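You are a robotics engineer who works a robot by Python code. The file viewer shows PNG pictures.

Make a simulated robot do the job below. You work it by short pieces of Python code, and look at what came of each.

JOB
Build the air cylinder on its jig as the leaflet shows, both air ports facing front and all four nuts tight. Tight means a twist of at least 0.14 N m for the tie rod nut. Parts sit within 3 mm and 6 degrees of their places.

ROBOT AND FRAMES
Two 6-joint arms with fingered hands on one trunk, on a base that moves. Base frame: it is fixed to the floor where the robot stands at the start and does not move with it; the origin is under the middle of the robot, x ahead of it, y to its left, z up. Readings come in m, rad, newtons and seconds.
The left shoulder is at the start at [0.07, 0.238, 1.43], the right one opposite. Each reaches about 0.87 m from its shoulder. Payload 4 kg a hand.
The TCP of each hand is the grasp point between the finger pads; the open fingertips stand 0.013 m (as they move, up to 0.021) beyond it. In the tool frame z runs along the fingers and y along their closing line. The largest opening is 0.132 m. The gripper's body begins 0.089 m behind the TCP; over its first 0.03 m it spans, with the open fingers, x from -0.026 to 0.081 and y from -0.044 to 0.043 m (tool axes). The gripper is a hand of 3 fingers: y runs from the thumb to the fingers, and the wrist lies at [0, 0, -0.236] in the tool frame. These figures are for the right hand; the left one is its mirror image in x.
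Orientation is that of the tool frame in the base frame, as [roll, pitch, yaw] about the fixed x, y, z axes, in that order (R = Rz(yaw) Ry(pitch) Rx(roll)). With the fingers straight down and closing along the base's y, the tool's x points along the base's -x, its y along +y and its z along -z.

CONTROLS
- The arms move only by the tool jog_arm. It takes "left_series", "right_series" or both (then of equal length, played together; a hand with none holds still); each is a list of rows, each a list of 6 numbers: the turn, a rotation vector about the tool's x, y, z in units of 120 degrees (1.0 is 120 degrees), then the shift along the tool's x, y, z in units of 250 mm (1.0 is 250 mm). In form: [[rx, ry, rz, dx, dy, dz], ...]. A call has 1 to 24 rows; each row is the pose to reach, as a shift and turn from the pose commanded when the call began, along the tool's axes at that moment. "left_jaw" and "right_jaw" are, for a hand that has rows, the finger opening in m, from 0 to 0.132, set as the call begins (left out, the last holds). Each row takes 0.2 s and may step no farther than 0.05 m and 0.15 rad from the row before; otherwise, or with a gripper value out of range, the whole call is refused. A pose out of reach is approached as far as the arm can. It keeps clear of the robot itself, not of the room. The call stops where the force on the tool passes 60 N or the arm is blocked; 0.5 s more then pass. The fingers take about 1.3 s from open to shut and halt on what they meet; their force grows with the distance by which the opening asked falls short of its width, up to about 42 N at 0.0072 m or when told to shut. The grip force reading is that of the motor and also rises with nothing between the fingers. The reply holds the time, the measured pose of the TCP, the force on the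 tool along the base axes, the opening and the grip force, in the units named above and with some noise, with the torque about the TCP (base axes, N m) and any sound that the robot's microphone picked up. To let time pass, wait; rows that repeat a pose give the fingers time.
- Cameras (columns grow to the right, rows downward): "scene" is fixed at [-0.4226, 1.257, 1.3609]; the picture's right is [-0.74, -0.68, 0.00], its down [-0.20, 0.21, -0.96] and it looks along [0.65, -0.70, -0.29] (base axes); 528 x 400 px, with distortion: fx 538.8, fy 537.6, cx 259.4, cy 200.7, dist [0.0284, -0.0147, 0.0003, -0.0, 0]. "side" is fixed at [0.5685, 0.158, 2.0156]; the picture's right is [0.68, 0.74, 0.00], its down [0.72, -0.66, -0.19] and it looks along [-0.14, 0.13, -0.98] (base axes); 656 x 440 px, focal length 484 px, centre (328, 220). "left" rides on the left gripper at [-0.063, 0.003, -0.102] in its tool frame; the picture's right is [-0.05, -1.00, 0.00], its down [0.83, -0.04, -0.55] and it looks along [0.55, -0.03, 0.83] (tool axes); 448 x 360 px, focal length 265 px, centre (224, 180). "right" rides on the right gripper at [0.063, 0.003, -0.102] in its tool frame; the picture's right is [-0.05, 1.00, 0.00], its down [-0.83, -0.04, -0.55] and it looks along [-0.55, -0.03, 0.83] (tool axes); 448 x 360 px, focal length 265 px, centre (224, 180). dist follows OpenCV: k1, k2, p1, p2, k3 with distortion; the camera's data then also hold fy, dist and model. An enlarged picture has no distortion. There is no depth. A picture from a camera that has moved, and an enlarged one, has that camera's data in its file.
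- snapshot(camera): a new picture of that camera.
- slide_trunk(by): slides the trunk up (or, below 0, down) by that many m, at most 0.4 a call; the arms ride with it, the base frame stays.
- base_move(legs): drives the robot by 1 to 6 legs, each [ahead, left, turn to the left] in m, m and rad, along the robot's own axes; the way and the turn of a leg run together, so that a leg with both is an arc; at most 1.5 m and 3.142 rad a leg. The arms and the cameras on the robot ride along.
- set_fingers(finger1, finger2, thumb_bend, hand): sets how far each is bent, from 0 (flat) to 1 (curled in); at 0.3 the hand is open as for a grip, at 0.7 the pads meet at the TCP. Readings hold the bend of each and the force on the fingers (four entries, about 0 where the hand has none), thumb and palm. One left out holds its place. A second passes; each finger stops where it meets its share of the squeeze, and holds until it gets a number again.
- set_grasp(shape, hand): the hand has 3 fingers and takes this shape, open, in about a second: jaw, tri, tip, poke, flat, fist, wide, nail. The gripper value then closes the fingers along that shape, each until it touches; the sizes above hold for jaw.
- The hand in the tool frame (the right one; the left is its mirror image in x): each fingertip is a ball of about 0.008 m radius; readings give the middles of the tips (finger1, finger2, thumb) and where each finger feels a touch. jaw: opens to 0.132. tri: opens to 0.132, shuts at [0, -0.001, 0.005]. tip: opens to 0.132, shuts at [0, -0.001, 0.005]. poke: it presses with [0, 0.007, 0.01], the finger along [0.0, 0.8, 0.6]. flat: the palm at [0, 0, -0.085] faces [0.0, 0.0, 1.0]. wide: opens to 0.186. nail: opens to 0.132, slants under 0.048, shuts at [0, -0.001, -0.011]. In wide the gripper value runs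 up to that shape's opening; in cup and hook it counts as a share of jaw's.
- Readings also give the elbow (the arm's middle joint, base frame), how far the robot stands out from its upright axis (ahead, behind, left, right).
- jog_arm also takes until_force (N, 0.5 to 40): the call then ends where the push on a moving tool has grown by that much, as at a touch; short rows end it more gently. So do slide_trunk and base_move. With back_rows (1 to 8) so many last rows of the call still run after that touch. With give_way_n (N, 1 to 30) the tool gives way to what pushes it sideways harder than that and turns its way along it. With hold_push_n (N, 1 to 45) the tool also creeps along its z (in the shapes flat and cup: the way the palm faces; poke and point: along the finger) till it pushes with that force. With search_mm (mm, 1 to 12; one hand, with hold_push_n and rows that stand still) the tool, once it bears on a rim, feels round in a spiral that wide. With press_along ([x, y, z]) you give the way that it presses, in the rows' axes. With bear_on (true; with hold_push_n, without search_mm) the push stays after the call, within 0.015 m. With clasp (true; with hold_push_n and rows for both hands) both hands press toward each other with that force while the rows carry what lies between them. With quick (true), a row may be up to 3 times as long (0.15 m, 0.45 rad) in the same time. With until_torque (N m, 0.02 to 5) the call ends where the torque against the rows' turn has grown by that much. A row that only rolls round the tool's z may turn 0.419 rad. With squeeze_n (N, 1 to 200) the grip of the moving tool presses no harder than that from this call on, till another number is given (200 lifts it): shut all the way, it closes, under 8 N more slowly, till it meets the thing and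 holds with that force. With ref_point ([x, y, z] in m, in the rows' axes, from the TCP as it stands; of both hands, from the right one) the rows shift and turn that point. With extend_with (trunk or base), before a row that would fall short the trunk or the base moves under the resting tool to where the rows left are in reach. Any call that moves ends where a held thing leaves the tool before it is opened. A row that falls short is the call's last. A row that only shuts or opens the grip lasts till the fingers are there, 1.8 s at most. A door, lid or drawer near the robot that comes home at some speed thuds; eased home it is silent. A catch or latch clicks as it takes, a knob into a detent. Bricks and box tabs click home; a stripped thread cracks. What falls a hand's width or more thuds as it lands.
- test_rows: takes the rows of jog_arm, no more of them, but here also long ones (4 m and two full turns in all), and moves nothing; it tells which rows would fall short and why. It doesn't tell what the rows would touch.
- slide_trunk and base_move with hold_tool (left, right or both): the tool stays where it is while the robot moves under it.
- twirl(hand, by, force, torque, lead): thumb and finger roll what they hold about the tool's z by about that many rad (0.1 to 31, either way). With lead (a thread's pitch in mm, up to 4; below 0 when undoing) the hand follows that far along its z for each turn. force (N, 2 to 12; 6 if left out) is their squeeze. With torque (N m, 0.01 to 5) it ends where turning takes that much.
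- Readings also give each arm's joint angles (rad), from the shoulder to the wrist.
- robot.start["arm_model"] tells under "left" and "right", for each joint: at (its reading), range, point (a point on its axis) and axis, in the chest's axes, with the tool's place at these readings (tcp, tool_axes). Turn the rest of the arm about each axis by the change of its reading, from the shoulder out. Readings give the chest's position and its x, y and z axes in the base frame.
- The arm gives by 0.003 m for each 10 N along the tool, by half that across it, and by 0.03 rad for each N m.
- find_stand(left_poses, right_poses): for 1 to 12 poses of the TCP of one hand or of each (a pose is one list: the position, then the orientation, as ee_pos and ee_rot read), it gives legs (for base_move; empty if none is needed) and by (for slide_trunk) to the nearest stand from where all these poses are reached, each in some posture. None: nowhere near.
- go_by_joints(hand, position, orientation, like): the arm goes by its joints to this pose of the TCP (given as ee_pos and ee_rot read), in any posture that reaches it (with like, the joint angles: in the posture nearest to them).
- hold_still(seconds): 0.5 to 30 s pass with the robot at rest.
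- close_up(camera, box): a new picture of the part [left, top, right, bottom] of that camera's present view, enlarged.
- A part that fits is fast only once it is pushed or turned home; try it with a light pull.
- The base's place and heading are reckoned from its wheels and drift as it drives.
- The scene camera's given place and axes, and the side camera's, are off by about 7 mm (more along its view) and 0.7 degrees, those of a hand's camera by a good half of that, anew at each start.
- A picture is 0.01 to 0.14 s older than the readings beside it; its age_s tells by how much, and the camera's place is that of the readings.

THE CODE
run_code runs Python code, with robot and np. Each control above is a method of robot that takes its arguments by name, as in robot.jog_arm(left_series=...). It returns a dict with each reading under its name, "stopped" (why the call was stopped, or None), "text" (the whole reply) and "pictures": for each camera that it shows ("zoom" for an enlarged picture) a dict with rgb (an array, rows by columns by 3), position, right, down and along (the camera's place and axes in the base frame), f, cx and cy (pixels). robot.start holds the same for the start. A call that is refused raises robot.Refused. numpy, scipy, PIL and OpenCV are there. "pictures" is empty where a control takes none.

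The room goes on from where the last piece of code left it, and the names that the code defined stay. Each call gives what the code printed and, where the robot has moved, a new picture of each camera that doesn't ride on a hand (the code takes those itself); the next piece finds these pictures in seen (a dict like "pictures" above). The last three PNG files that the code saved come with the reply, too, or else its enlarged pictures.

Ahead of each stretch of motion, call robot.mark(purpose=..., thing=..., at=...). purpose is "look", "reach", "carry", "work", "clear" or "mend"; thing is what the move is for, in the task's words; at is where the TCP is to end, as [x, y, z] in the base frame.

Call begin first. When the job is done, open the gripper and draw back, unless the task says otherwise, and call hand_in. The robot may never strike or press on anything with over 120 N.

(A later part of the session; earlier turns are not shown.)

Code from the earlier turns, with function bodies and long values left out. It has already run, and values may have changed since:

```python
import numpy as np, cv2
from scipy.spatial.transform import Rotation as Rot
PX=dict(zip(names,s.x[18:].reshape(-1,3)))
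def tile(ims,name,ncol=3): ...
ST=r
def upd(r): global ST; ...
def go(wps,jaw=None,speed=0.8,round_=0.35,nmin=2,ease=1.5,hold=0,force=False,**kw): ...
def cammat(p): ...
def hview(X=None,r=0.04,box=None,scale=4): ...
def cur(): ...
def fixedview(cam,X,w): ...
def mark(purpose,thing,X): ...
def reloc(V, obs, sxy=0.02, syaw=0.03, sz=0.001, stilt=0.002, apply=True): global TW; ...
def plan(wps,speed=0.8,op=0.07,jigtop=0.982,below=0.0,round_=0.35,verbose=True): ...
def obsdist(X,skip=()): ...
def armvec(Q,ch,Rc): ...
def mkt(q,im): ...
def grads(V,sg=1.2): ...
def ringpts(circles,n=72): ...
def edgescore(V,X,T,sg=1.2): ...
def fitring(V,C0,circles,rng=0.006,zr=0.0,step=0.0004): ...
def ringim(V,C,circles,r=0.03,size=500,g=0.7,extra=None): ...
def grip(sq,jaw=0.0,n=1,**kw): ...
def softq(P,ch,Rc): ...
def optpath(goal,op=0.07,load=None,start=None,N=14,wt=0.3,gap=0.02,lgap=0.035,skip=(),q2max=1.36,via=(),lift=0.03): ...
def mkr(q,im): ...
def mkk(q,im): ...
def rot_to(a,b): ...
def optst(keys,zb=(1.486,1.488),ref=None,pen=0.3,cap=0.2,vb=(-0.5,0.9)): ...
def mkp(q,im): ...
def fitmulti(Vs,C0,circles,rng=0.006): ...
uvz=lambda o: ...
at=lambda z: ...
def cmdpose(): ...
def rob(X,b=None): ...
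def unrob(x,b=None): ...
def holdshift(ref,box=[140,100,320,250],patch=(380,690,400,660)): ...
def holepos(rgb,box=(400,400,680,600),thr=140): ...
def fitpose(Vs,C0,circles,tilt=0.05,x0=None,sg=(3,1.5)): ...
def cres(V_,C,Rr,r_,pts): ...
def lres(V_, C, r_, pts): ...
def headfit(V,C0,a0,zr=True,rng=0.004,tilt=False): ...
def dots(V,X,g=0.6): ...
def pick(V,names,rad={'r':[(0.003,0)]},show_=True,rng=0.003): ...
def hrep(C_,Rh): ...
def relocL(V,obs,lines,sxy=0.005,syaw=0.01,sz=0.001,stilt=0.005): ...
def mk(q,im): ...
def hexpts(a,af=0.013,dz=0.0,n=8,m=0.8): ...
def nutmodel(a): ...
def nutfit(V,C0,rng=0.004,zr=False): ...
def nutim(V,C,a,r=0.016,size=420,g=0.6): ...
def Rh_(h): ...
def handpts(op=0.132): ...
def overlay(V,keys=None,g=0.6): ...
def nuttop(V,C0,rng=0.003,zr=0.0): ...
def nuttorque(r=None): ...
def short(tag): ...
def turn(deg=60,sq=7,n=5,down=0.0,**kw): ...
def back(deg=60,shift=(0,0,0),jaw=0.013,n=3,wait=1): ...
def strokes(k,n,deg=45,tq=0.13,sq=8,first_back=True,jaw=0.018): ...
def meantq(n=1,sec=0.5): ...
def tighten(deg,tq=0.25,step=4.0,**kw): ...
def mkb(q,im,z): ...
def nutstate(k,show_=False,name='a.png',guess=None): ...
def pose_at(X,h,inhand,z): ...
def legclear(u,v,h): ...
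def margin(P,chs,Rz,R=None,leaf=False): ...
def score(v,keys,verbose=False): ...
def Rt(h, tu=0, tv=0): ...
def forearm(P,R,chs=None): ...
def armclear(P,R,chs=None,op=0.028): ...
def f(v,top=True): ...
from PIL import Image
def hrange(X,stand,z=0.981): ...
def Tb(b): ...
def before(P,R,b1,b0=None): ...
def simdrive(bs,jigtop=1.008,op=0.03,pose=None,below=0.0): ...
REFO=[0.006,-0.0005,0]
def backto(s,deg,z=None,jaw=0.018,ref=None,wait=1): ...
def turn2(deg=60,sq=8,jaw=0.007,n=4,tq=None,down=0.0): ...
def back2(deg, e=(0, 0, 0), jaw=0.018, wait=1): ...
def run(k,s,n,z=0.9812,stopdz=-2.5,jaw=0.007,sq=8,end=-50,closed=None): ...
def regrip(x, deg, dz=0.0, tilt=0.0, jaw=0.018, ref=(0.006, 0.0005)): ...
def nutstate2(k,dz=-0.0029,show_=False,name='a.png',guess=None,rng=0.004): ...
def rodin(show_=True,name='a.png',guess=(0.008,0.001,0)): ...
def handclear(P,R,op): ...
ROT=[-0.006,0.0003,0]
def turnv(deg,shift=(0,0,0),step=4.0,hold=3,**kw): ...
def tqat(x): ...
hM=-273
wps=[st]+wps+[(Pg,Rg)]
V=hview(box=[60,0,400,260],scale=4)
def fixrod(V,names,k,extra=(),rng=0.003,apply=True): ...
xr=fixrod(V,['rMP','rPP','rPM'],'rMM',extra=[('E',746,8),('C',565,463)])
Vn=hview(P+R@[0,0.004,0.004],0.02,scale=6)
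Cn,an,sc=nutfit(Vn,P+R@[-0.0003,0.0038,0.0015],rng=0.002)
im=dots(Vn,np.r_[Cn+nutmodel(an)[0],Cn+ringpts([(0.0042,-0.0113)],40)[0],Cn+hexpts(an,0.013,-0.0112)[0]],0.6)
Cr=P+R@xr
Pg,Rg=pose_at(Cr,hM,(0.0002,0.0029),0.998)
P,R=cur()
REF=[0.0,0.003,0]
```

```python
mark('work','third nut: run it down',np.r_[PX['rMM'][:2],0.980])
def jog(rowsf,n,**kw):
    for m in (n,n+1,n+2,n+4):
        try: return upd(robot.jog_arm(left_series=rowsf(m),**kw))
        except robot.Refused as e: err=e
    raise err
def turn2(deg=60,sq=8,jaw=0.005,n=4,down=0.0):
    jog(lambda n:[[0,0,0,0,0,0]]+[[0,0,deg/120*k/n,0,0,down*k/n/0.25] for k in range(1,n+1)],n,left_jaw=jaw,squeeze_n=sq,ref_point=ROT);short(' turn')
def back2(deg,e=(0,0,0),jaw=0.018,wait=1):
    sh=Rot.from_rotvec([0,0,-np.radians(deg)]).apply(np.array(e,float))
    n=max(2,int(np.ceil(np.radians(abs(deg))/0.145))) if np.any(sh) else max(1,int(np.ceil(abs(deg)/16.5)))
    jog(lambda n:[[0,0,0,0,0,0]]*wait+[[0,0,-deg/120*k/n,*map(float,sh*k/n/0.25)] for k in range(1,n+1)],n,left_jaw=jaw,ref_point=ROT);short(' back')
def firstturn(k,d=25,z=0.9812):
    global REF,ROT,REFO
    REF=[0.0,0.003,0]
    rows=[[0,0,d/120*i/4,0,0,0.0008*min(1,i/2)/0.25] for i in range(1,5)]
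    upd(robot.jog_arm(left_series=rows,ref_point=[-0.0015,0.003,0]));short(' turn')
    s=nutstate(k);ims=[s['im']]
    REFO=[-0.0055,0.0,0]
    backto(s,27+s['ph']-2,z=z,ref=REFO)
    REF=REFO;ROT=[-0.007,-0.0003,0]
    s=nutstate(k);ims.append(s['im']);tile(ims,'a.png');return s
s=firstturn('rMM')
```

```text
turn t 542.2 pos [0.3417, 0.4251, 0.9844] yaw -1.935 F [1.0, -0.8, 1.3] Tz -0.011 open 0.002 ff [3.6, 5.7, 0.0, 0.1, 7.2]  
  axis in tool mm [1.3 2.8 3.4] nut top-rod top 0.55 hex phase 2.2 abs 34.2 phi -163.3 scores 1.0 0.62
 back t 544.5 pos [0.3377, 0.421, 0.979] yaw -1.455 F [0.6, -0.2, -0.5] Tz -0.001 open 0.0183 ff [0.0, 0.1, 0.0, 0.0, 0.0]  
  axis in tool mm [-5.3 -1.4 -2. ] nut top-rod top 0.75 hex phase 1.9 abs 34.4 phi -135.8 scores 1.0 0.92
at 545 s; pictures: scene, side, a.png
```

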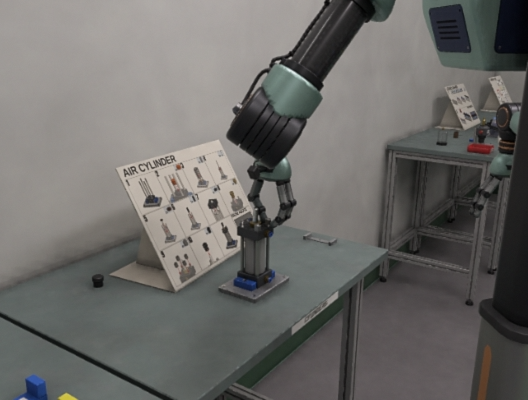

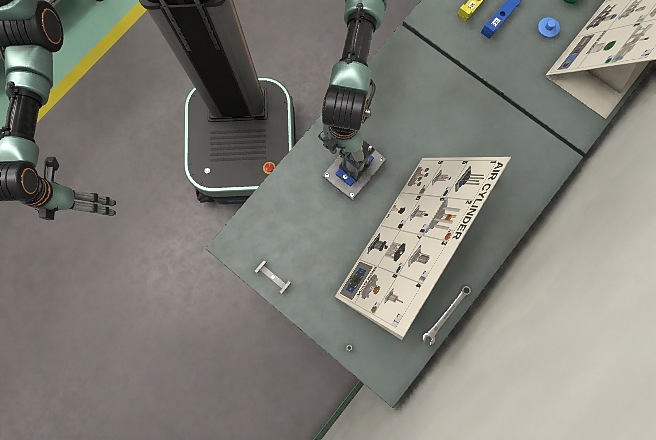

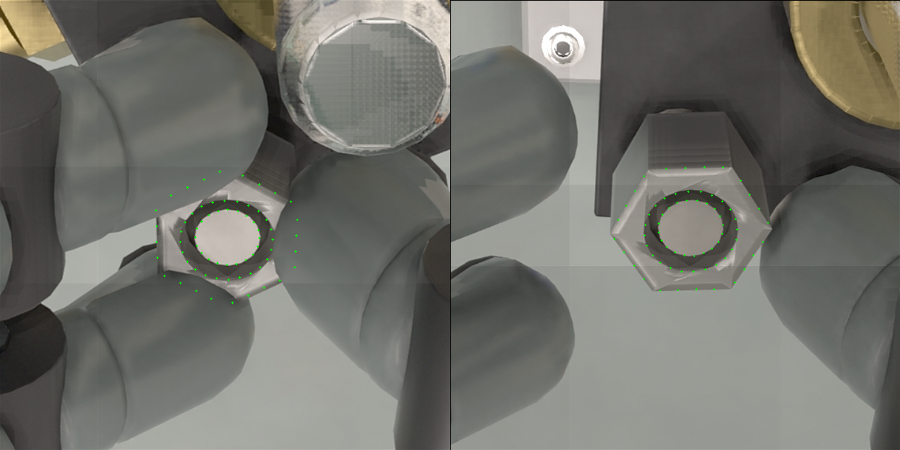

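```python
def run(k,s,n,z=0.9812,stopdz=-2.5,jaw=0.005,sq=8,end=178,down=0.0):
    ims=[];meas=lambda dz:(nutstate(k) if dz>-1.8 else nutstate2(k,dz=dz/1000,rng=0.003))
    for i in range(n):
        z0=cur()[0][2];deg=min(62,s['phi']%360-end)
        turn2(deg,jaw=jaw,sq=sq,n=int(np.ceil(deg/8.3)) if down else 4 if deg>45 else 3,down=down);z0-=down;down=0
        s2=meas(s['dz']-0.17);ims.append(s2['im'])
        if ST['stopped'] or np.abs(ST['left_force']).max()>8 or abs(s2['ph'])>18 or nuttorque()>0.07: tile(ims[-6:],'a.png');print('  halt closed');s2['closed']=True;return s2
        e=((s['x']+s2['x'])/2-REF)*[1,1,0];e[2]=(z0+cur()[0][2])/2-z
        e=np.where(np.abs(e)>[0.0011,0.0013,0.0011],e*0.6,0)
        back2(60+np.clip(s2['ph']-4,-6,10)*0.4,e)
        s=meas(s['dz']-0.17);ims.append(s['im'])
        if ST['stopped'] or s['dz']<stopdz or abs(s['ph'])>18 or np.linalg.norm((s['x']-REF)[:2])>0.003 or max(ST['left_finger forces'])>2.5: break
    tile(ims[-6:],'a.png');return s
s=run('rMM',s,3,down=-0.0012)
```

```text
turn t 547.1 pos [0.3322, 0.4212, 0.9813] yaw -2.267 F [2.0, 0.0, -0.2] Tz -0.022 open 0.0103 ff [1.7, 0.0, 0.1, 0.1, 3.0]  
  axis in tool mm [-6.8 -0.6  0.3] nut top-rod top 0.56 hex phase 7.8 abs 53.8 phi 177.7 scores 1.0 0.8
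 back t 549.2 pos [0.339, 0.4207, 0.9793] yaw -1.186 F [-0.3, -0.5, 0.0] Tz 0.017 open 0.0189 ff [0.0, 0.0, 0.0, 0.1, 0.0]  
  axis in tool mm [-5.6 -1.7 -1.7] nut top-rod top 0.6 hex phase 8.5 abs 56.4 phi -120.4 scores 1.0 0.87
 turn t 551.2 pos [0.3339, 0.4217, 0.9792] yaw -2.264 F [2.6, -1.3, -0.3] Tz -0.014 open 0.0084 ff [3.5, 0.0, 0.1, 0.0, 5.8]  
  axis in tool mm [-6.4 -0.2 -1.8] nut top-rod top 0.38 hex phase 6.4 abs 52.5 phi 177.8 scores 1.0 0.8
 back t 554.1 pos [0.3398, 0.4206, 0.9825] yaw -1.205 F [0.1, -0.6, -0.1] Tz -0.011 open 0.0173 ff [0.0, 0.1, 0.0, 0.0, 0.0]  
  axis in tool mm [-4.1 -1.6  1.5] nut top-rod top 0.27 hex phase 7.9 abs 54.7 phi -121.5 scores 1.0 0.73
 turn t 556.0 pos [0.3327, 0.421, 0.9824] yaw -2.265 F [1.8, -0.4, -0.6] Tz -0.021 open 0.0122 ff [1.2, 0.0, 0.0, 0.0, 2.9]  
  axis in tool mm [-5.8 -1.   1.4] nut top-rod top -0.01 hex phase 11.3 abs 57.4 phi 177.8 scores 1.0 0.76
 back t 558.7 pos [0.3396, 0.4199, 0.9824] yaw -1.156 F [0.5, -1.4, 0.4] Tz 0.009 open 0.0173 ff [0.1, 0.1, 0.0, 0.0, 0.0]  
  axis in tool mm [-4.7 -2.   1.4] nut top-rod top 0.09 hex phase 10.5 abs 0.1 phi -118.7 scores 1.0 0.74
at 559 s; pictures: scene, side, a.png
```

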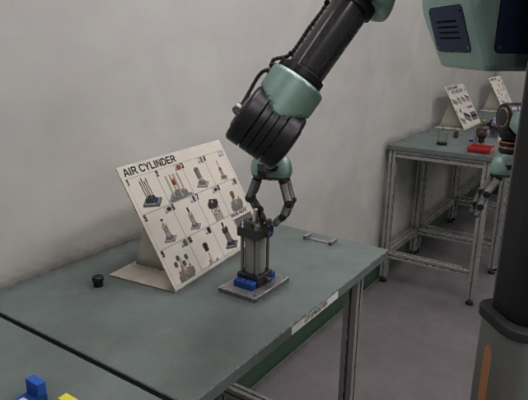

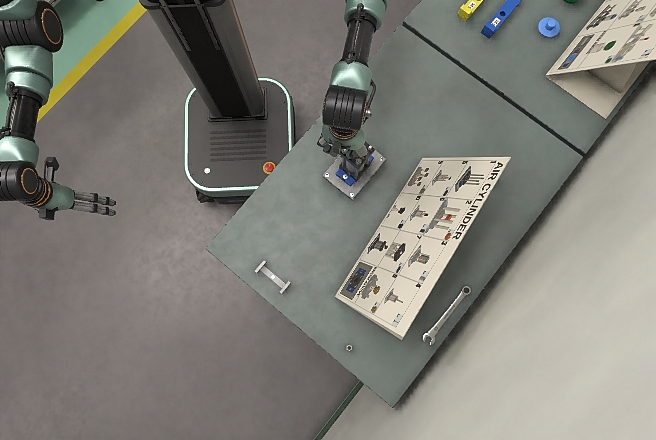

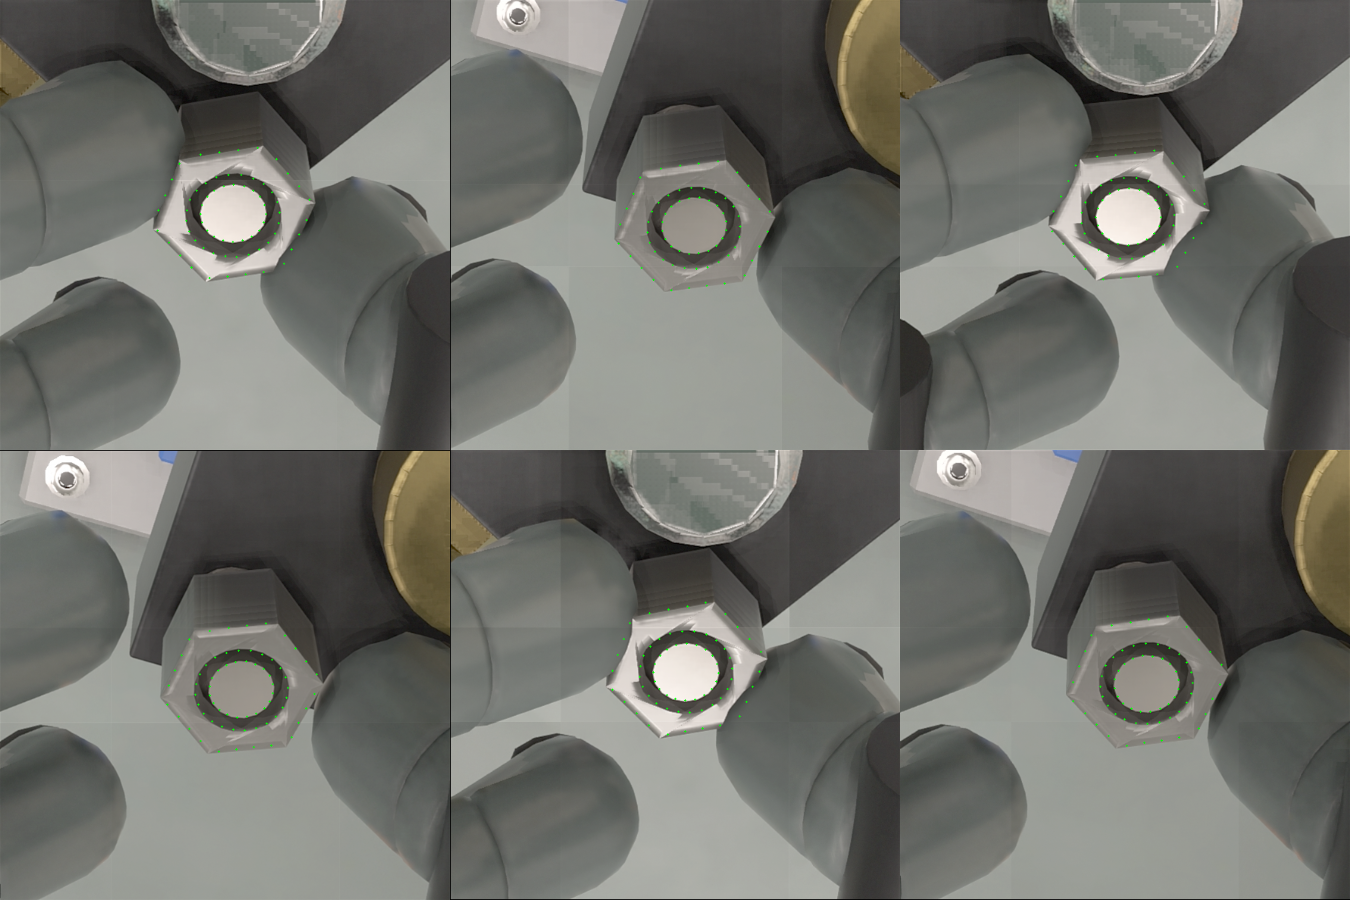

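```python
def run(k,s,n,z=0.9810,stopdz=-2.5,jaw=0.004,sq=8,end=176,down=0.0):
    ims=[];meas=lambda dz:(nutstate(k) if dz>-1.8 else nutstate2(k,dz=dz/1000,rng=0.003))
    for i in range(n):
        z0=cur()[0][2];deg=min(63,s['phi']%360-end)
        turn2(deg,jaw=jaw,sq=sq,n=int(np.ceil(deg/8.3)) if down else 4 if deg>45 else 3,down=down);z0-=down;down=0
        s2=meas(s['dz']-0.17);ims.append(s2['im'])
        if ST['stopped'] or np.abs(ST['left_force']).max()>8 or abs(s2['ph'])>20 or nuttorque()>0.07: tile(ims[-6:],'a.png');print('  halt closed');s2['closed']=True;return s2
        e=((s['x']+s2['x'])/2-REF)*[1,1,0];e[2]=(z0+cur()[0][2])/2-z
        e=np.where(np.abs(e)>[0.0012,0.0012,0.0014],e*0.55,0)
        back2(min(60+np.clip(s2['ph']-9,-8,10)*0.4,238-s2['phi']%360),e)
        s=meas(s['dz']-0.17);ims.append(s['im'])
        if ST['stopped'] or s['dz']<stopdz or abs(s['ph'])>20 or np.linalg.norm((s['x']-REF)[:2])>0.003 or max(ST['left_finger forces'])>2.5: break
    tile(ims[-6:],'a.png');return s
s=run('rMM',s,7)
```

```text
turn t 560.8 pos [0.3336, 0.4204, 0.9817] yaw -2.262 F [3.6, -1.2, 0.6] Tz -0.011 open 0.0099 ff [3.3, 0.0, 0.1, 0.1, 5.2]  
  axis in tool mm [-5.7 -0.1  0.7] nut top-rod top -0.25 hex phase 6.0 abs 52.2 phi 178.0 scores 1.0 0.72
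 back t 562.9 pos [0.3406, 0.4201, 0.9815] yaw -1.236 F [-0.5, -0.4, -0.4] Tz 0.007 open 0.0179 ff [0.0, 0.1, 0.0, 0.1, 0.0]  
  axis in tool mm [-6.6 -1.   0.5] nut top-rod top -0.06 hex phase 6.8 abs 51.8 phi -123.3 scores 1.0 0.88
 turn t 564.8 pos [0.3337, 0.4211, 0.9815] yaw -2.297 F [1.6, -1.2, 0.3] Tz 0.031 open 0.0089 ff [3.3, 0.1, 0.0, 0.0, 5.7]  
  axis in tool mm [-6.3 -0.3  0.5] nut top-rod top -0.29 hex phase 11.8 abs 56.0 phi 176.0 scores 1.0 0.74
 back t 566.8 pos [0.3396, 0.422, 0.9816] yaw -1.229 F [0.1, 0.2, -0.4] Tz -0.019 open 0.0181 ff [0.0, 0.1, 0.1, 0.1, 0.0]  
  axis in tool mm [-4.2 -1.5  0.6] nut top-rod top -0.31 hex phase 3.4 abs 48.8 phi -122.9 scores 1.0 0.76
 turn t 568.9 pos [0.3337, 0.4221, 0.9805] yaw -2.292 F [4.2, -0.4, -0.5] Tz 0.029 open 0.0086 ff [3.6, 0.0, 0.1, 0.0, 6.0]  
  axis in tool mm [-5.7 -0.2 -0.5] nut top-rod top -0.6 hex phase 8.3 abs 52.8 phi 176.2 scores 1.0 0.73
 back t 571.8 pos [0.34, 0.4207, 0.982] yaw -1.249 F [0.0, 0.3, -1.0] Tz 0.041 open 0.0188 ff [0.1, 0.0, 0.0, 0.0, 0.0]  
  axis in tool mm [-5.1 -1.4  1. ] nut top-rod top -0.46 hex phase 4.3 abs 48.6 phi -124.0 scores 1.0 0.83
 turn t 573.6 pos [0.3338, 0.4225, 0.9818] yaw -2.305 F [3.9, -0.8, -0.5] Tz 0.029 open 0.0096 ff [2.9, 0.1, 0.0, 0.1, 5.3]  
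  axis in tool mm [-6.5 -0.3  0.8] nut top-rod top -0.77 hex phase 2.4 abs 46.2 phi 175.5 scores 1.0 0.72
 back t 575.8 pos [0.3389, 0.4208, 0.9828] yaw -1.296 F [0.3, 0.6, -1.3] Tz -0.008 open 0.0182 ff [0.0, 0.0, 0.0, 0.0, 0.0]  
  axis in tool mm [-4.5 -2.1  1.8] nut top-rod top -0.78 hex phase 9.0 abs 50.6 phi -126.7 scores 0.99 0.74
 turn t 577.9 pos [0.3343, 0.4208, 0.9818] yaw -2.299 F [3.4, -0.9, 0.5] Tz -0.003 open 0.0098 ff [3.3, 0.1, 0.0, 0.1, 5.0]  
  axis in tool mm [-6.2 -0.3  0.8] nut top-rod top -0.98 hex phase 2.3 abs 46.4 phi 175.8 scores 1.0 0.69
 back t 580.5 pos [0.3395, 0.4205, 0.9818] yaw -1.293 F [0.1, 0.6, 0.1] Tz -0.019 open 0.0175 ff [0.1, 0.0, 0.0, 0.0, 0.1]  
  axis in tool mm [-5.4 -0.9  0.8] nut top-rod top -0.86 hex phase 7.5 abs 49.3 phi -126.5 scores 0.99 0.83
 turn t 582.4 pos [0.3341, 0.4227, 0.9806] yaw -2.31 F [4.0, 0.0, -0.6] Tz 0.036 open 0.008 ff [5.0, 0.0, 0.0, 0.0, 5.9]  
  axis in tool mm [-6.5 -0.3 -0.3] nut top-rod top -1.12 hex phase 5.3 abs 48.8 phi 175.2 scores 1.0 0.73
 back t 584.5 pos [0.3396, 0.4196, 0.9808] yaw -1.278 F [-0.9, -0.8, -0.1] Tz -0.016 open 0.0177 ff [0.0, 0.0, 0.0, 0.1, 0.0]  
  axis in tool mm [-5.6 -0.7 -0.2] nut top-rod top -1.14 hex phase 5.5 abs 48.1 phi -125.7 scores 0.98 0.78
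 turn t 586.4 pos [0.3336, 0.4225, 0.9813] yaw -2.301 F [1.9, -1.1, 0.1] Tz -0.008 open 0.0081 ff [2.6, 0.0, 0.0, 0.1, 4.8]  
  axis in tool mm [-6.4 -0.3  0.3] nut top-rod top -1.36 hex phase 9.0 abs 53.0 phi 175.7 scores 1.0 0.72
 back t 588.5 pos [0.3399, 0.4212, 0.9817] yaw -1.246 F [0.3, 0.8, -0.4] Tz 0.023 open 0.0172 ff [0.0, 0.0, 0.1, 0.0, 0.0]  
  axis in tool mm [-4.5 -0.5  0.7] nut top-rod top -1.27 hex phase 7.6 abs 52.1 phi -123.8 scores 0.98 0.77
at 588 s; pictures: scene, side, a.png
```

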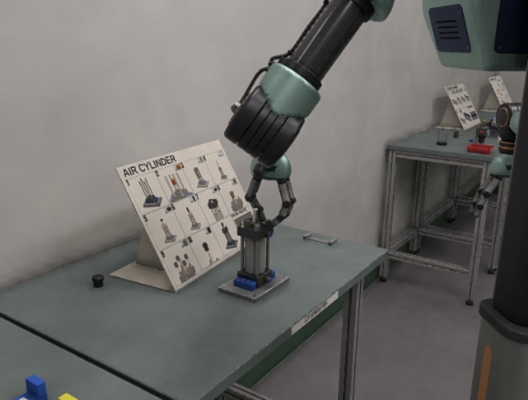

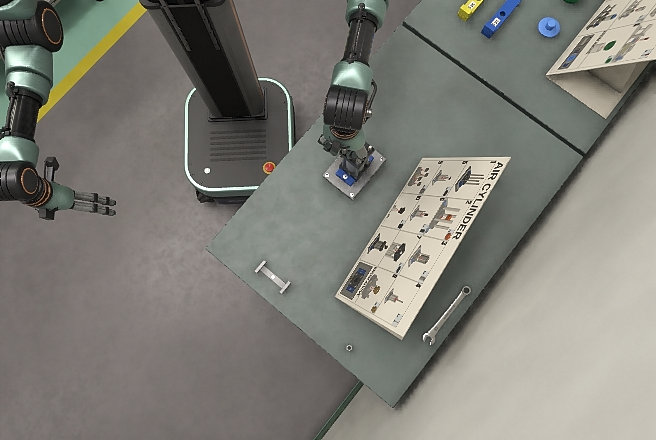

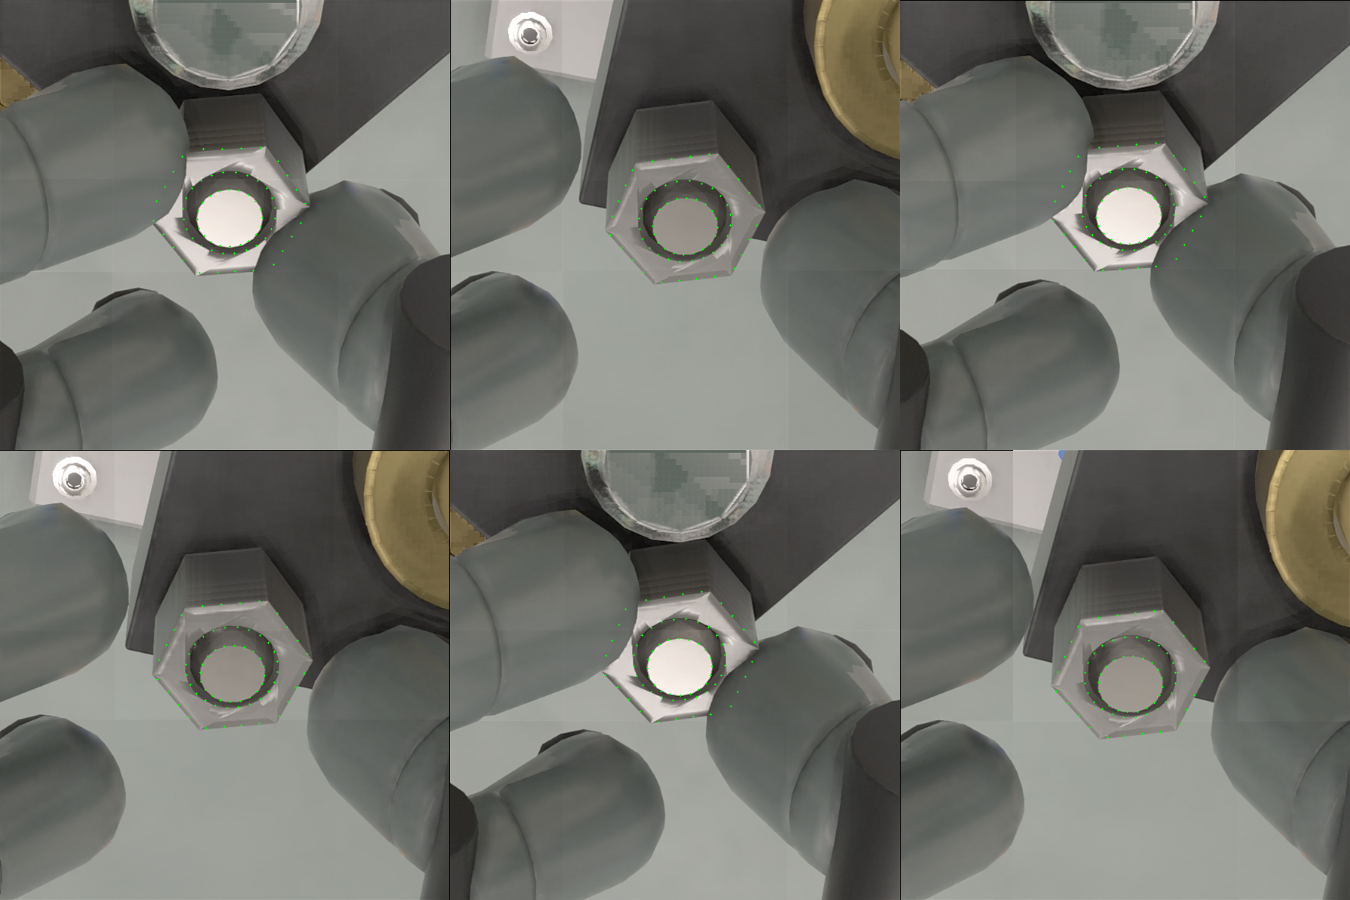

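```python
s=run('rMM',s,7,z=0.9802,stopdz=-2.6)
```

```text
turn t 590.5 pos [0.3359, 0.4213, 0.9827] yaw -2.305 F [2.9, -1.3, 0.9] Tz 0.007 open 0.0067 ff [4.0, 0.1, 0.0, 0.0, 6.4]  
  axis in tool mm [-5.   0.3  1.7] nut top-rod top -1.82 hex phase 4.6 abs 48.3 phi 175.5 scores 1.0 0.66
 back t 593.5 pos [0.3405, 0.4194, 0.9811] yaw -1.287 F [-0.3, -0.3, 1.0] Tz -0.032 open 0.0186 ff [0.0, 0.1, 0.0, 0.0, 0.0]  
  axis in tool mm [-5.6  0.1  0.1] nut top-rod top -1.4 hex phase 6.8 abs 48.9 phi -126.2 scores 0.96 0.84
 turn t 595.4 pos [0.3341, 0.421, 0.9804] yaw -2.292 F [1.9, -0.5, 0.5] Tz 0.01 open 0.0073 ff [4.5, 0.1, 0.0, 0.0, 6.5]  
  axis in tool mm [-5.9 -0.4 -0.6] nut top-rod top -1.51 hex phase 5.1 abs 49.6 phi 176.2 scores 1.0 0.7
 back t 597.5 pos [0.3398, 0.4224, 0.9804] yaw -1.274 F [0.0, 0.8, -0.4] Tz 0.011 open 0.0182 ff [0.0, 0.0, 0.0, 0.0, 0.0]  
  axis in tool mm [-3.4 -0.6 -0.6] nut top-rod top -1.54 hex phase 5.9 abs 48.8 phi -125.4 scores 0.97 0.87
 turn t 599.4 pos [0.3335, 0.4234, 0.9811] yaw -2.297 F [3.0, -0.2, 0.0] Tz 0.013 open 0.0085 ff [2.3, 0.1, 0.0, 0.1, 3.3]  
  axis in tool mm [-5.1 -1.4  0.1] nut top-rod top -1.57 hex phase 8.8 abs 53.0 phi 176.0 scores 1.0 0.74
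 back t 602.3 pos [0.3413, 0.4206, 0.9799] yaw -1.245 F [0.4, 0.2, 0.0] Tz 0.012 open 0.0177 ff [0.0, 0.0, 0.0, 0.0, 0.1]  
  axis in tool mm [-6.   0.4 -1.1] nut top-rod top -1.82 hex phase 8.2 abs 52.7 phi -123.8 scores 0.95 0.83
 turn t 604.2 pos [0.3329, 0.4216, 0.98] yaw -2.306 F [4.2, 0.6, -0.1] Tz 0.025 open 0.0065 ff [5.2, 0.0, 0.0, 0.0, 5.9]  
  axis in tool mm [-6.3 -0.   4. ] dz -1.99 hex phase 6.1 abs 49.8 phi 175.4 score 0.78
 back t 606.5 pos [0.3398, 0.4194, 0.9808] yaw -1.273 F [-0.7, 0.5, 0.5] Tz 0.017 open 0.0175 ff [0.0, 0.0, 0.0, 0.1, 0.0]  
  axis in tool mm [-6.  -0.7  4.8] dz -1.97 hex phase 6.5 abs 49.4 phi -125.4 score 0.84
 turn t 608.4 pos [0.3346, 0.4212, 0.9807] yaw -2.3 F [1.7, -1.5, -0.5] Tz -0.018 open 0.0058 ff [3.8, 0.1, 0.1, 0.0, 6.0]  
  axis in tool mm [-6.2  0.5  4.7] dz -2.17 hex phase 7.1 abs 51.2 phi 175.8 score 0.78
 back t 610.7 pos [0.3395, 0.4201, 0.9802] yaw -1.265 F [0.2, 0.0, -0.4] Tz -0.029 open 0.0169 ff [0.0, 0.0, 0.0, 0.0, 0.0]  
  axis in tool mm [-5.2 -0.4  4.2] dz -2.17 hex phase 7.7 abs 51.1 phi -124.9 score 0.84
 turn t 612.6 pos [0.3351, 0.4211, 0.9786] yaw -2.296 F [2.2, -0.9, 0.3] Tz 0.032 open 0.0066 ff [2.3, 0.0, 0.0, 0.0, 4.1]  
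  axis in tool mm [-6.6  0.4  2.6] dz -2.34 hex phase 8.6 abs 52.9 phi 176.0 score 0.74
 back t 614.7 pos [0.3402, 0.4203, 0.9794] yaw -1.252 F [0.0, 0.0, -0.3] Tz -0.02 open 0.0174 ff [0.0, 0.0, 0.0, 0.1, 0.1]  
  axis in tool mm [-6.3  0.2  3.4] dz -2.41 hex phase 8.1 abs 52.2 phi -124.2 score 0.82
 turn t 616.6 pos [0.3334, 0.4215, 0.9784] yaw -2.292 F [2.7, -0.6, -0.4] Tz -0.007 open 0.0072 ff [3.9, 0.0, 0.0, 0.0, 5.7]  
  axis in tool mm [-6.7  0.4  2.4] dz -2.71 hex phase 8.7 abs 53.2 phi 176.2 score 0.72
 back t 618.7 pos [0.3402, 0.4192, 0.9801] yaw -1.251 F [-0.7, -0.1, -0.4] Tz -0.024 open 0.0184 ff [0.0, 0.0, 0.0, 0.0, 0.1]  
  axis in tool mm [-6.3 -0.3  4.2] dz -2.53 hex phase 5.3 abs 49.5 phi -124.1 score 0.79
at 619 s; pictures: scene, side, a.png
```

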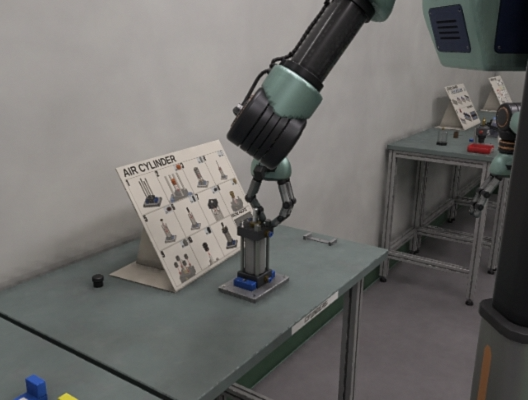

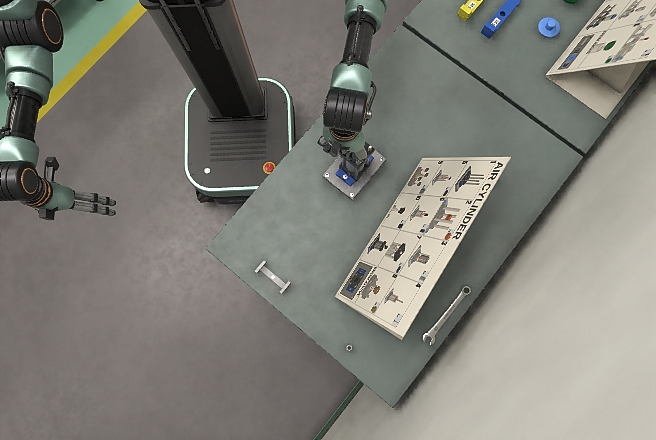

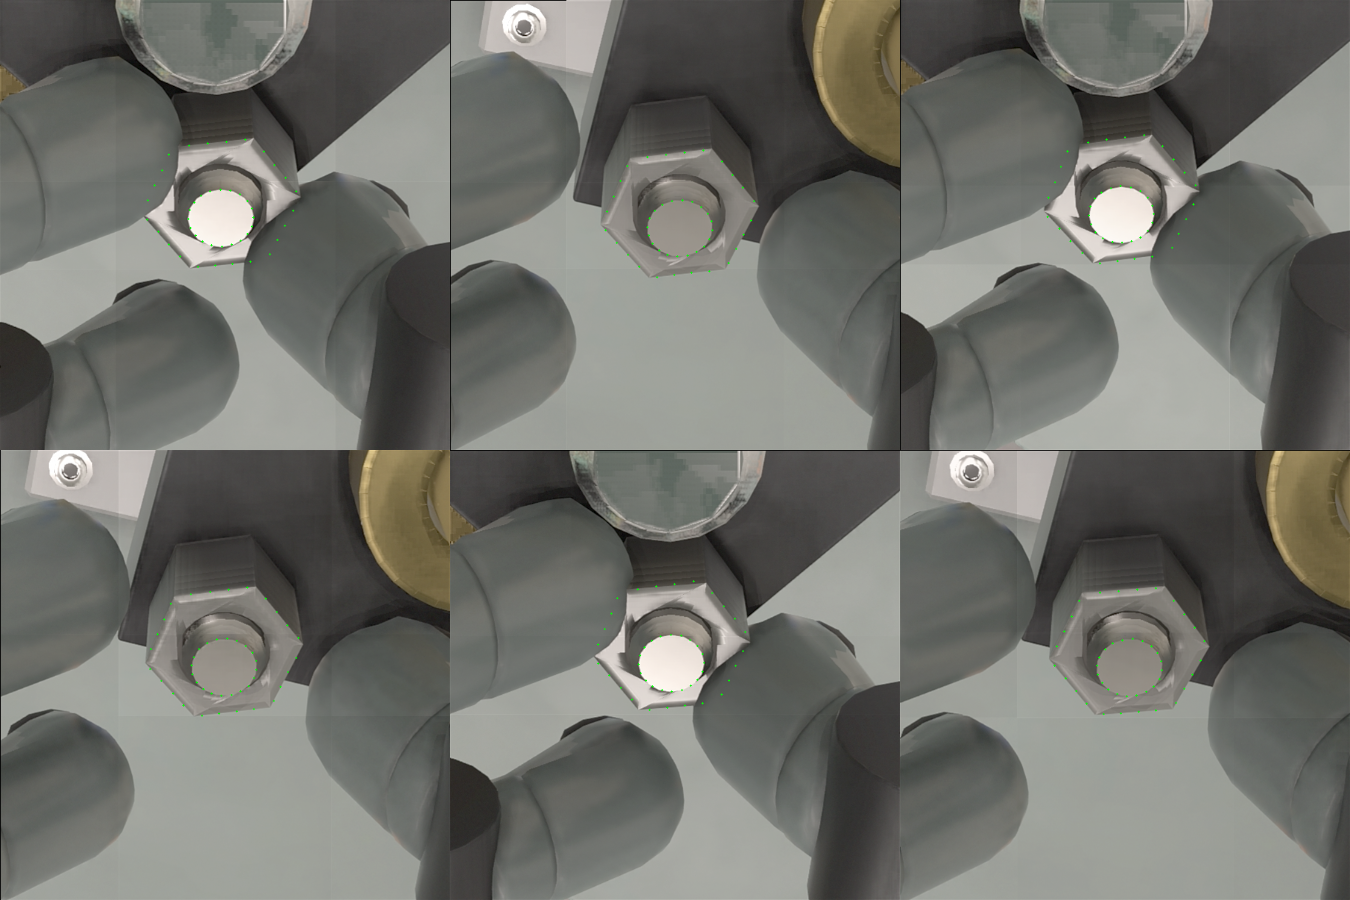

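```python
def state(k,dz=-2.8):
    s=nutstate2(k,dz=dz/1000,rng=0.003);s['tq']=tqat(s['x']);print('   torque',round(s['tq'],3),ST.get('heard') or '');return s
turn2(32,sq=16,jaw=0.003,n=4)
s2=state('rMM',-2.65);ims=[s2['im']]
if s2['tq']<0.05 and abs(s2['ph'])<11:
    ROT=[-0.0065,0.0,0];turnv(28,step=7,hold=0)
    s2=state('rMM',-2.75);ims.append(s2['im'])
tile(ims,'a.png')
```

```text
turn t 620.8 pos [0.337, 0.419, 0.9788] yaw -1.805 F [2.9, -2.1, -0.3] Tz -0.002 open 0.007 ff [8.2, 0.1, 0.0, 0.0, 12.6]  
  axis in tool mm [-6.6  0.7  2.8] dz -2.86 hex phase 1.9 abs 14.3 phi -155.9 score 0.76
   torque 0.001 
 turnv t 621.9 pos [0.3347, 0.4203, 0.9783] yaw -2.297 F [2.2, -2.3, -1.0] Tz -0.013 open 0.0069 ff [9.2, 0.0, 0.0, 0.0, 12.9]  
  axis in tool mm [-7.3  0.4  2.3] dz -2.79 hex phase 0.6 abs 44.9 phi 176.0 score 0.74
   torque -0.007
at 623 s; pictures: scene, side, a.png
```

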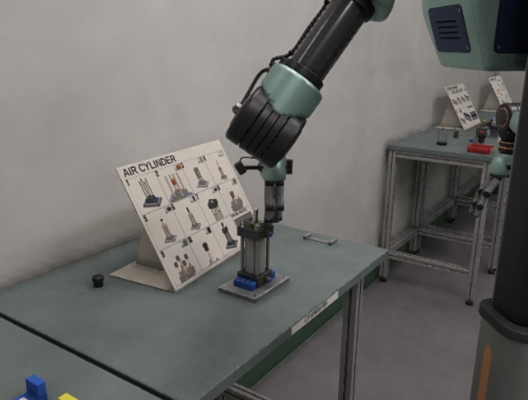

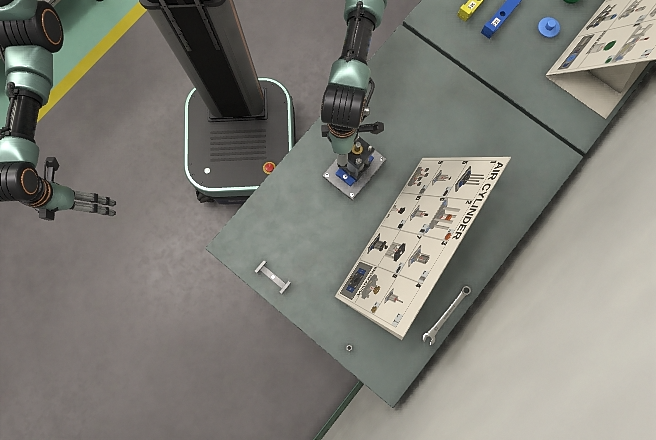

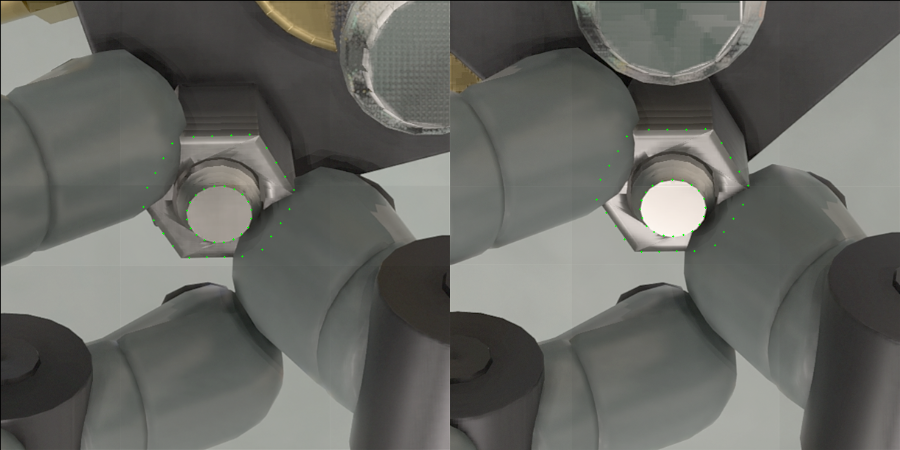

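```python
ROT=[-0.007,-0.0003,0]
back2(57,(-0.0018,0,0))
s=state('rMM');ims=[s['im']];print(cur()[0])
tile(ims,'a.png')
```

```text
back t 630.1 pos [0.3387, 0.4215, 0.9793] yaw -1.302 F [0.4, 0.1, 0.1] Tz 0.002 open 0.0174 ff [0.1, 0.0, 0.0, 0.1, 0.3]  
  axis in tool mm [-3.2 -0.7  3.3] dz -2.82 hex phase 3.9 abs 45.2 phi -127.0 score 0.84
   torque 0.001 
[0.33096764 0.41306882 0.9793    ]
at 630 s; pictures: scene, side, a.png
```

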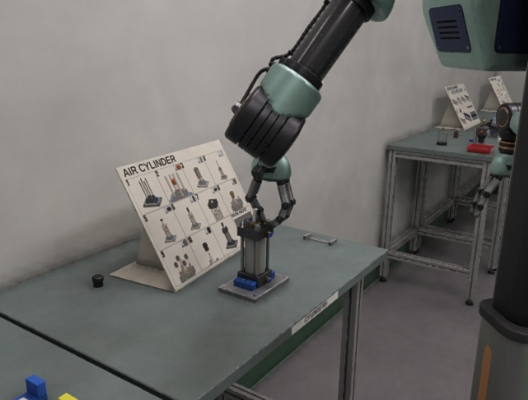

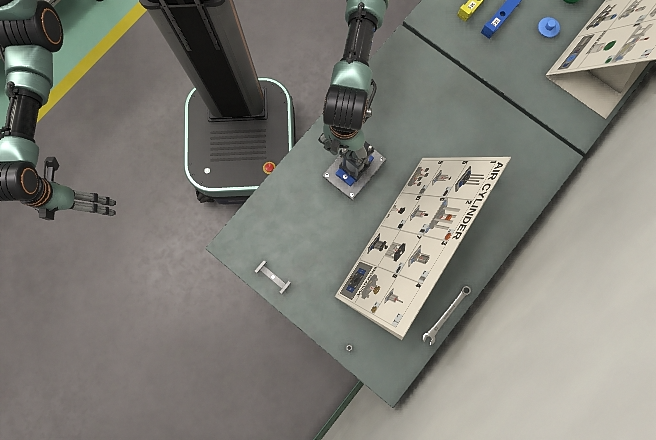

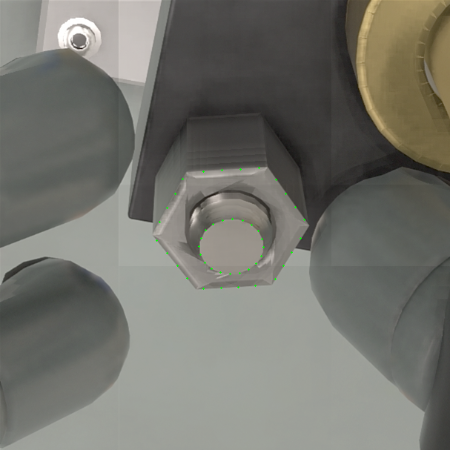

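```python
mark('work','third nut: tighten it',np.r_[PX['rMM'][:2],0.979])
ROT=[-0.006,0.0003,0]
def gripturn(deg,sq,shift=(0,0.001,0),step=6.0,hold=2):
    P,R=cur();a=R.T@[0,0,-1.0];n=max(2,int(np.ceil(deg/step)));sh=np.array(shift,float)
    rows=[[0,0,0,0,0,0]]+[[float(v) for v in np.r_[a*deg/120*k/n,sh*min(1,k/2)/0.25]] for k in range(1,n+1)];rows+=[rows[-1]]*hold
    upd(robot.jog_arm(left_series=rows,ref_point=[ROT[0],ROT[1],0.005],left_jaw=0.002,squeeze_n=sq));short(' gripturn')
gripturn(24,28,shift=(0.0004,0.0008,0))
s2=state('rMM');print(ST.get('left_touch'));tile([s2['im']],'a.png')
```

```text
gripturn t 632.0 pos [0.3377, 0.4221, 0.9787] yaw -1.718 F [3.5, 0.4, 1.2] Tz 0.049 open 0.0044 ff [19.9, 0.1, 0.0, 0.2, 23.8]  
  axis in tool mm [-4.3  0.5  2.7] dz -2.92 hex phase 5.1 abs 22.5 phi -150.9 score 0.71
   torque 0.045 
[[-0.0096, 0.0057, 0.0067], None, [-0.0015, -0.0064, 0.0039]]
at 632 s; pictures: scene, side, a.png
```

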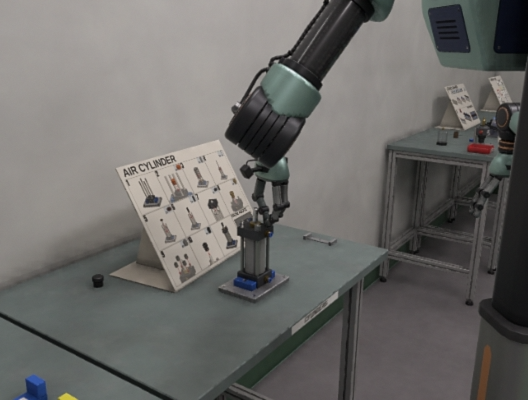

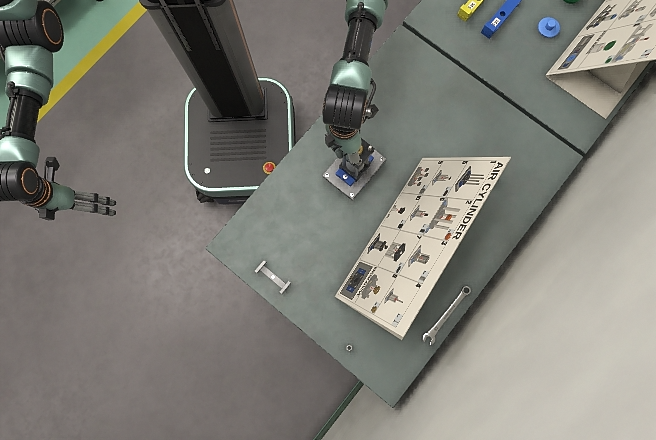

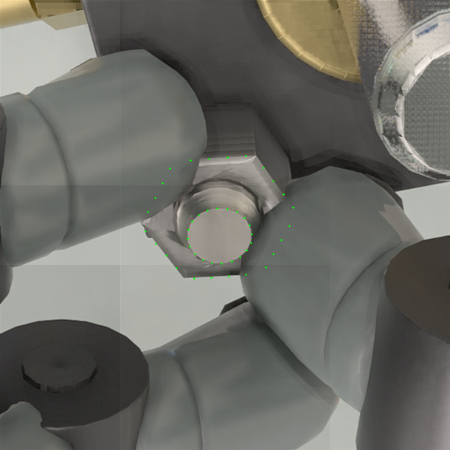

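```python
turnv(22,shift=(0,0.0008,0),step=5,hold=2,squeeze_n=38,left_jaw=0.001)
s2=state('rMM');print(ST.get('left_touch'));tile([s2['im']],'a.png')
```

```text
turnv t 633.5 pos [0.3377, 0.4208, 0.9821] yaw -2.105 F [8.0, 2.2, 5.7] Tz 0.092 open 0.0025 ff [19.6, 0.0, 0.0, 0.0, 36.6]  
  axis in tool mm [-4.7  1.3  6.1] dz -2.85 hex phase 4.3 abs 59.6 phi -173.0 score 0.41
   torque 0.095 
[[-0.0105, 0.0058, 0.0063], None, [-0.0009, -0.0063, 0.005]]
at 634 s; pictures: scene, side, a.png
```

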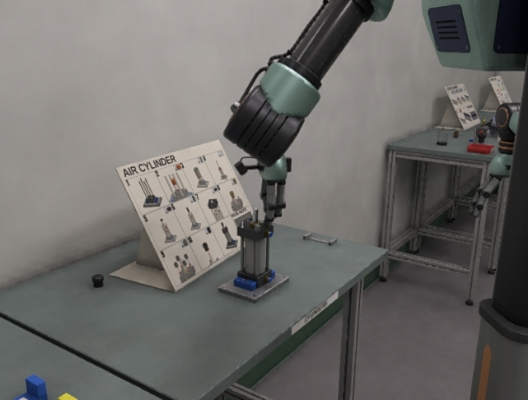

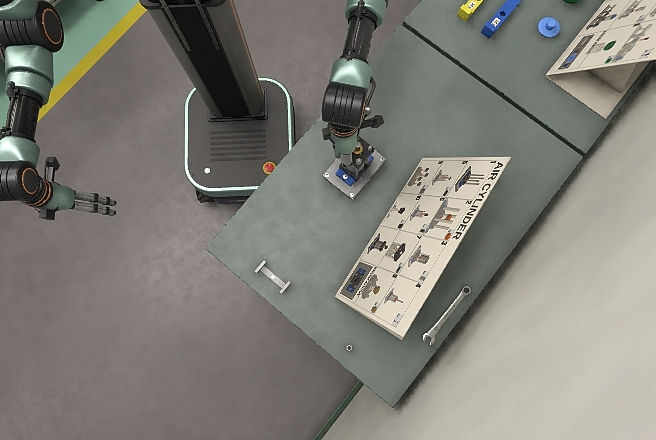

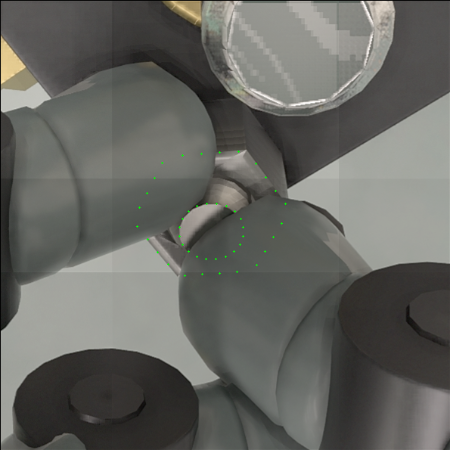

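```python
turnv(11,shift=(0,-0.0005,0.0015),step=4,hold=2,squeeze_n=30,left_jaw=0.001)
s2=state('rMM');print(ST.get('left_touch'));tile([s2['im']],'a.png');print(ST["left joints allow a turn about the tool's z of"])
```

```text
turnv t 634.6 pos [0.3351, 0.4224, 0.9822] yaw -2.296 F [5.4, 2.4, 7.8] Tz 0.053 open 0.001 ff [16.6, 0.1, 0.1, 0.0, 33.5]  
  axis in tool mm [-5.2  1.4  6.2] dz -2.89 hex phase 9.5 abs 53.7 phi 176.0 score 0.42
   torque 0.06 
[[-0.0117, 0.006, 0.0055], None, [-0.0014, -0.0062, 0.0058]]
[0.0, -5.934]
at 635 s; pictures: scene, side, a.png
```

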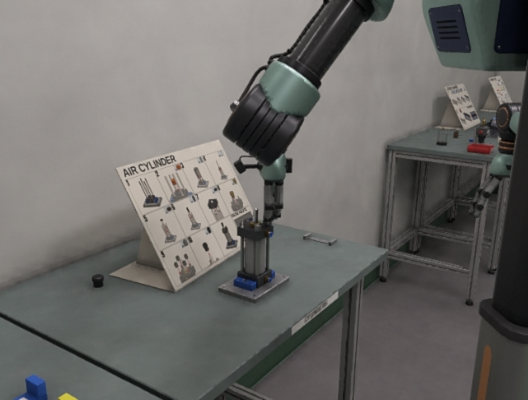

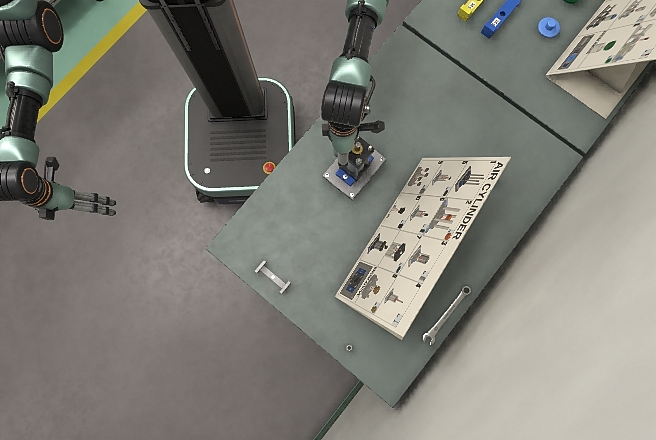

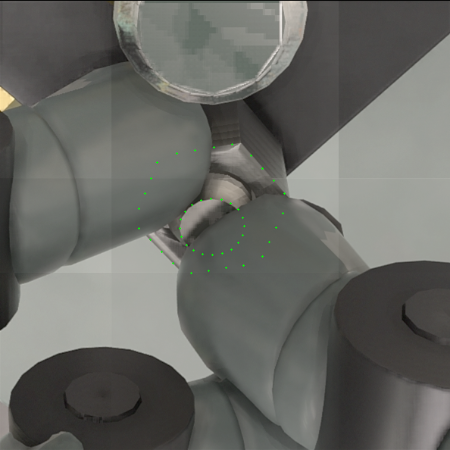

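```python
ROT=[-0.006,0.0003,0]
back2(58,(0.0003,-0.0012,-0.0014),wait=2)
s=state('rMM');print(cur()[0]);tile([s['im']],'a.png');Pc,Rc_=cmdpose()
```

```text
back t 638.5 pos [0.3376, 0.4207, 0.9809] yaw -1.284 F [1.1, -0.4, -0.4] Tz -0.005 open 0.0184 ff [0.0, 0.0, 0.0, 0.0, 0.1]  
  axis in tool mm [-4.6 -0.9  4.9] dz -2.79 hex phase 11.6 abs 53.9 phi -126.0 score 0.83
   torque -0.005 
[0.32988014 0.41225191 0.9809    ]
cmd-meas mm [ 2.1  0.  -1. ] mrad [-0.  -1.  -0.5] rms 0.83
at 638 s; pictures: scene, side, a.png
```

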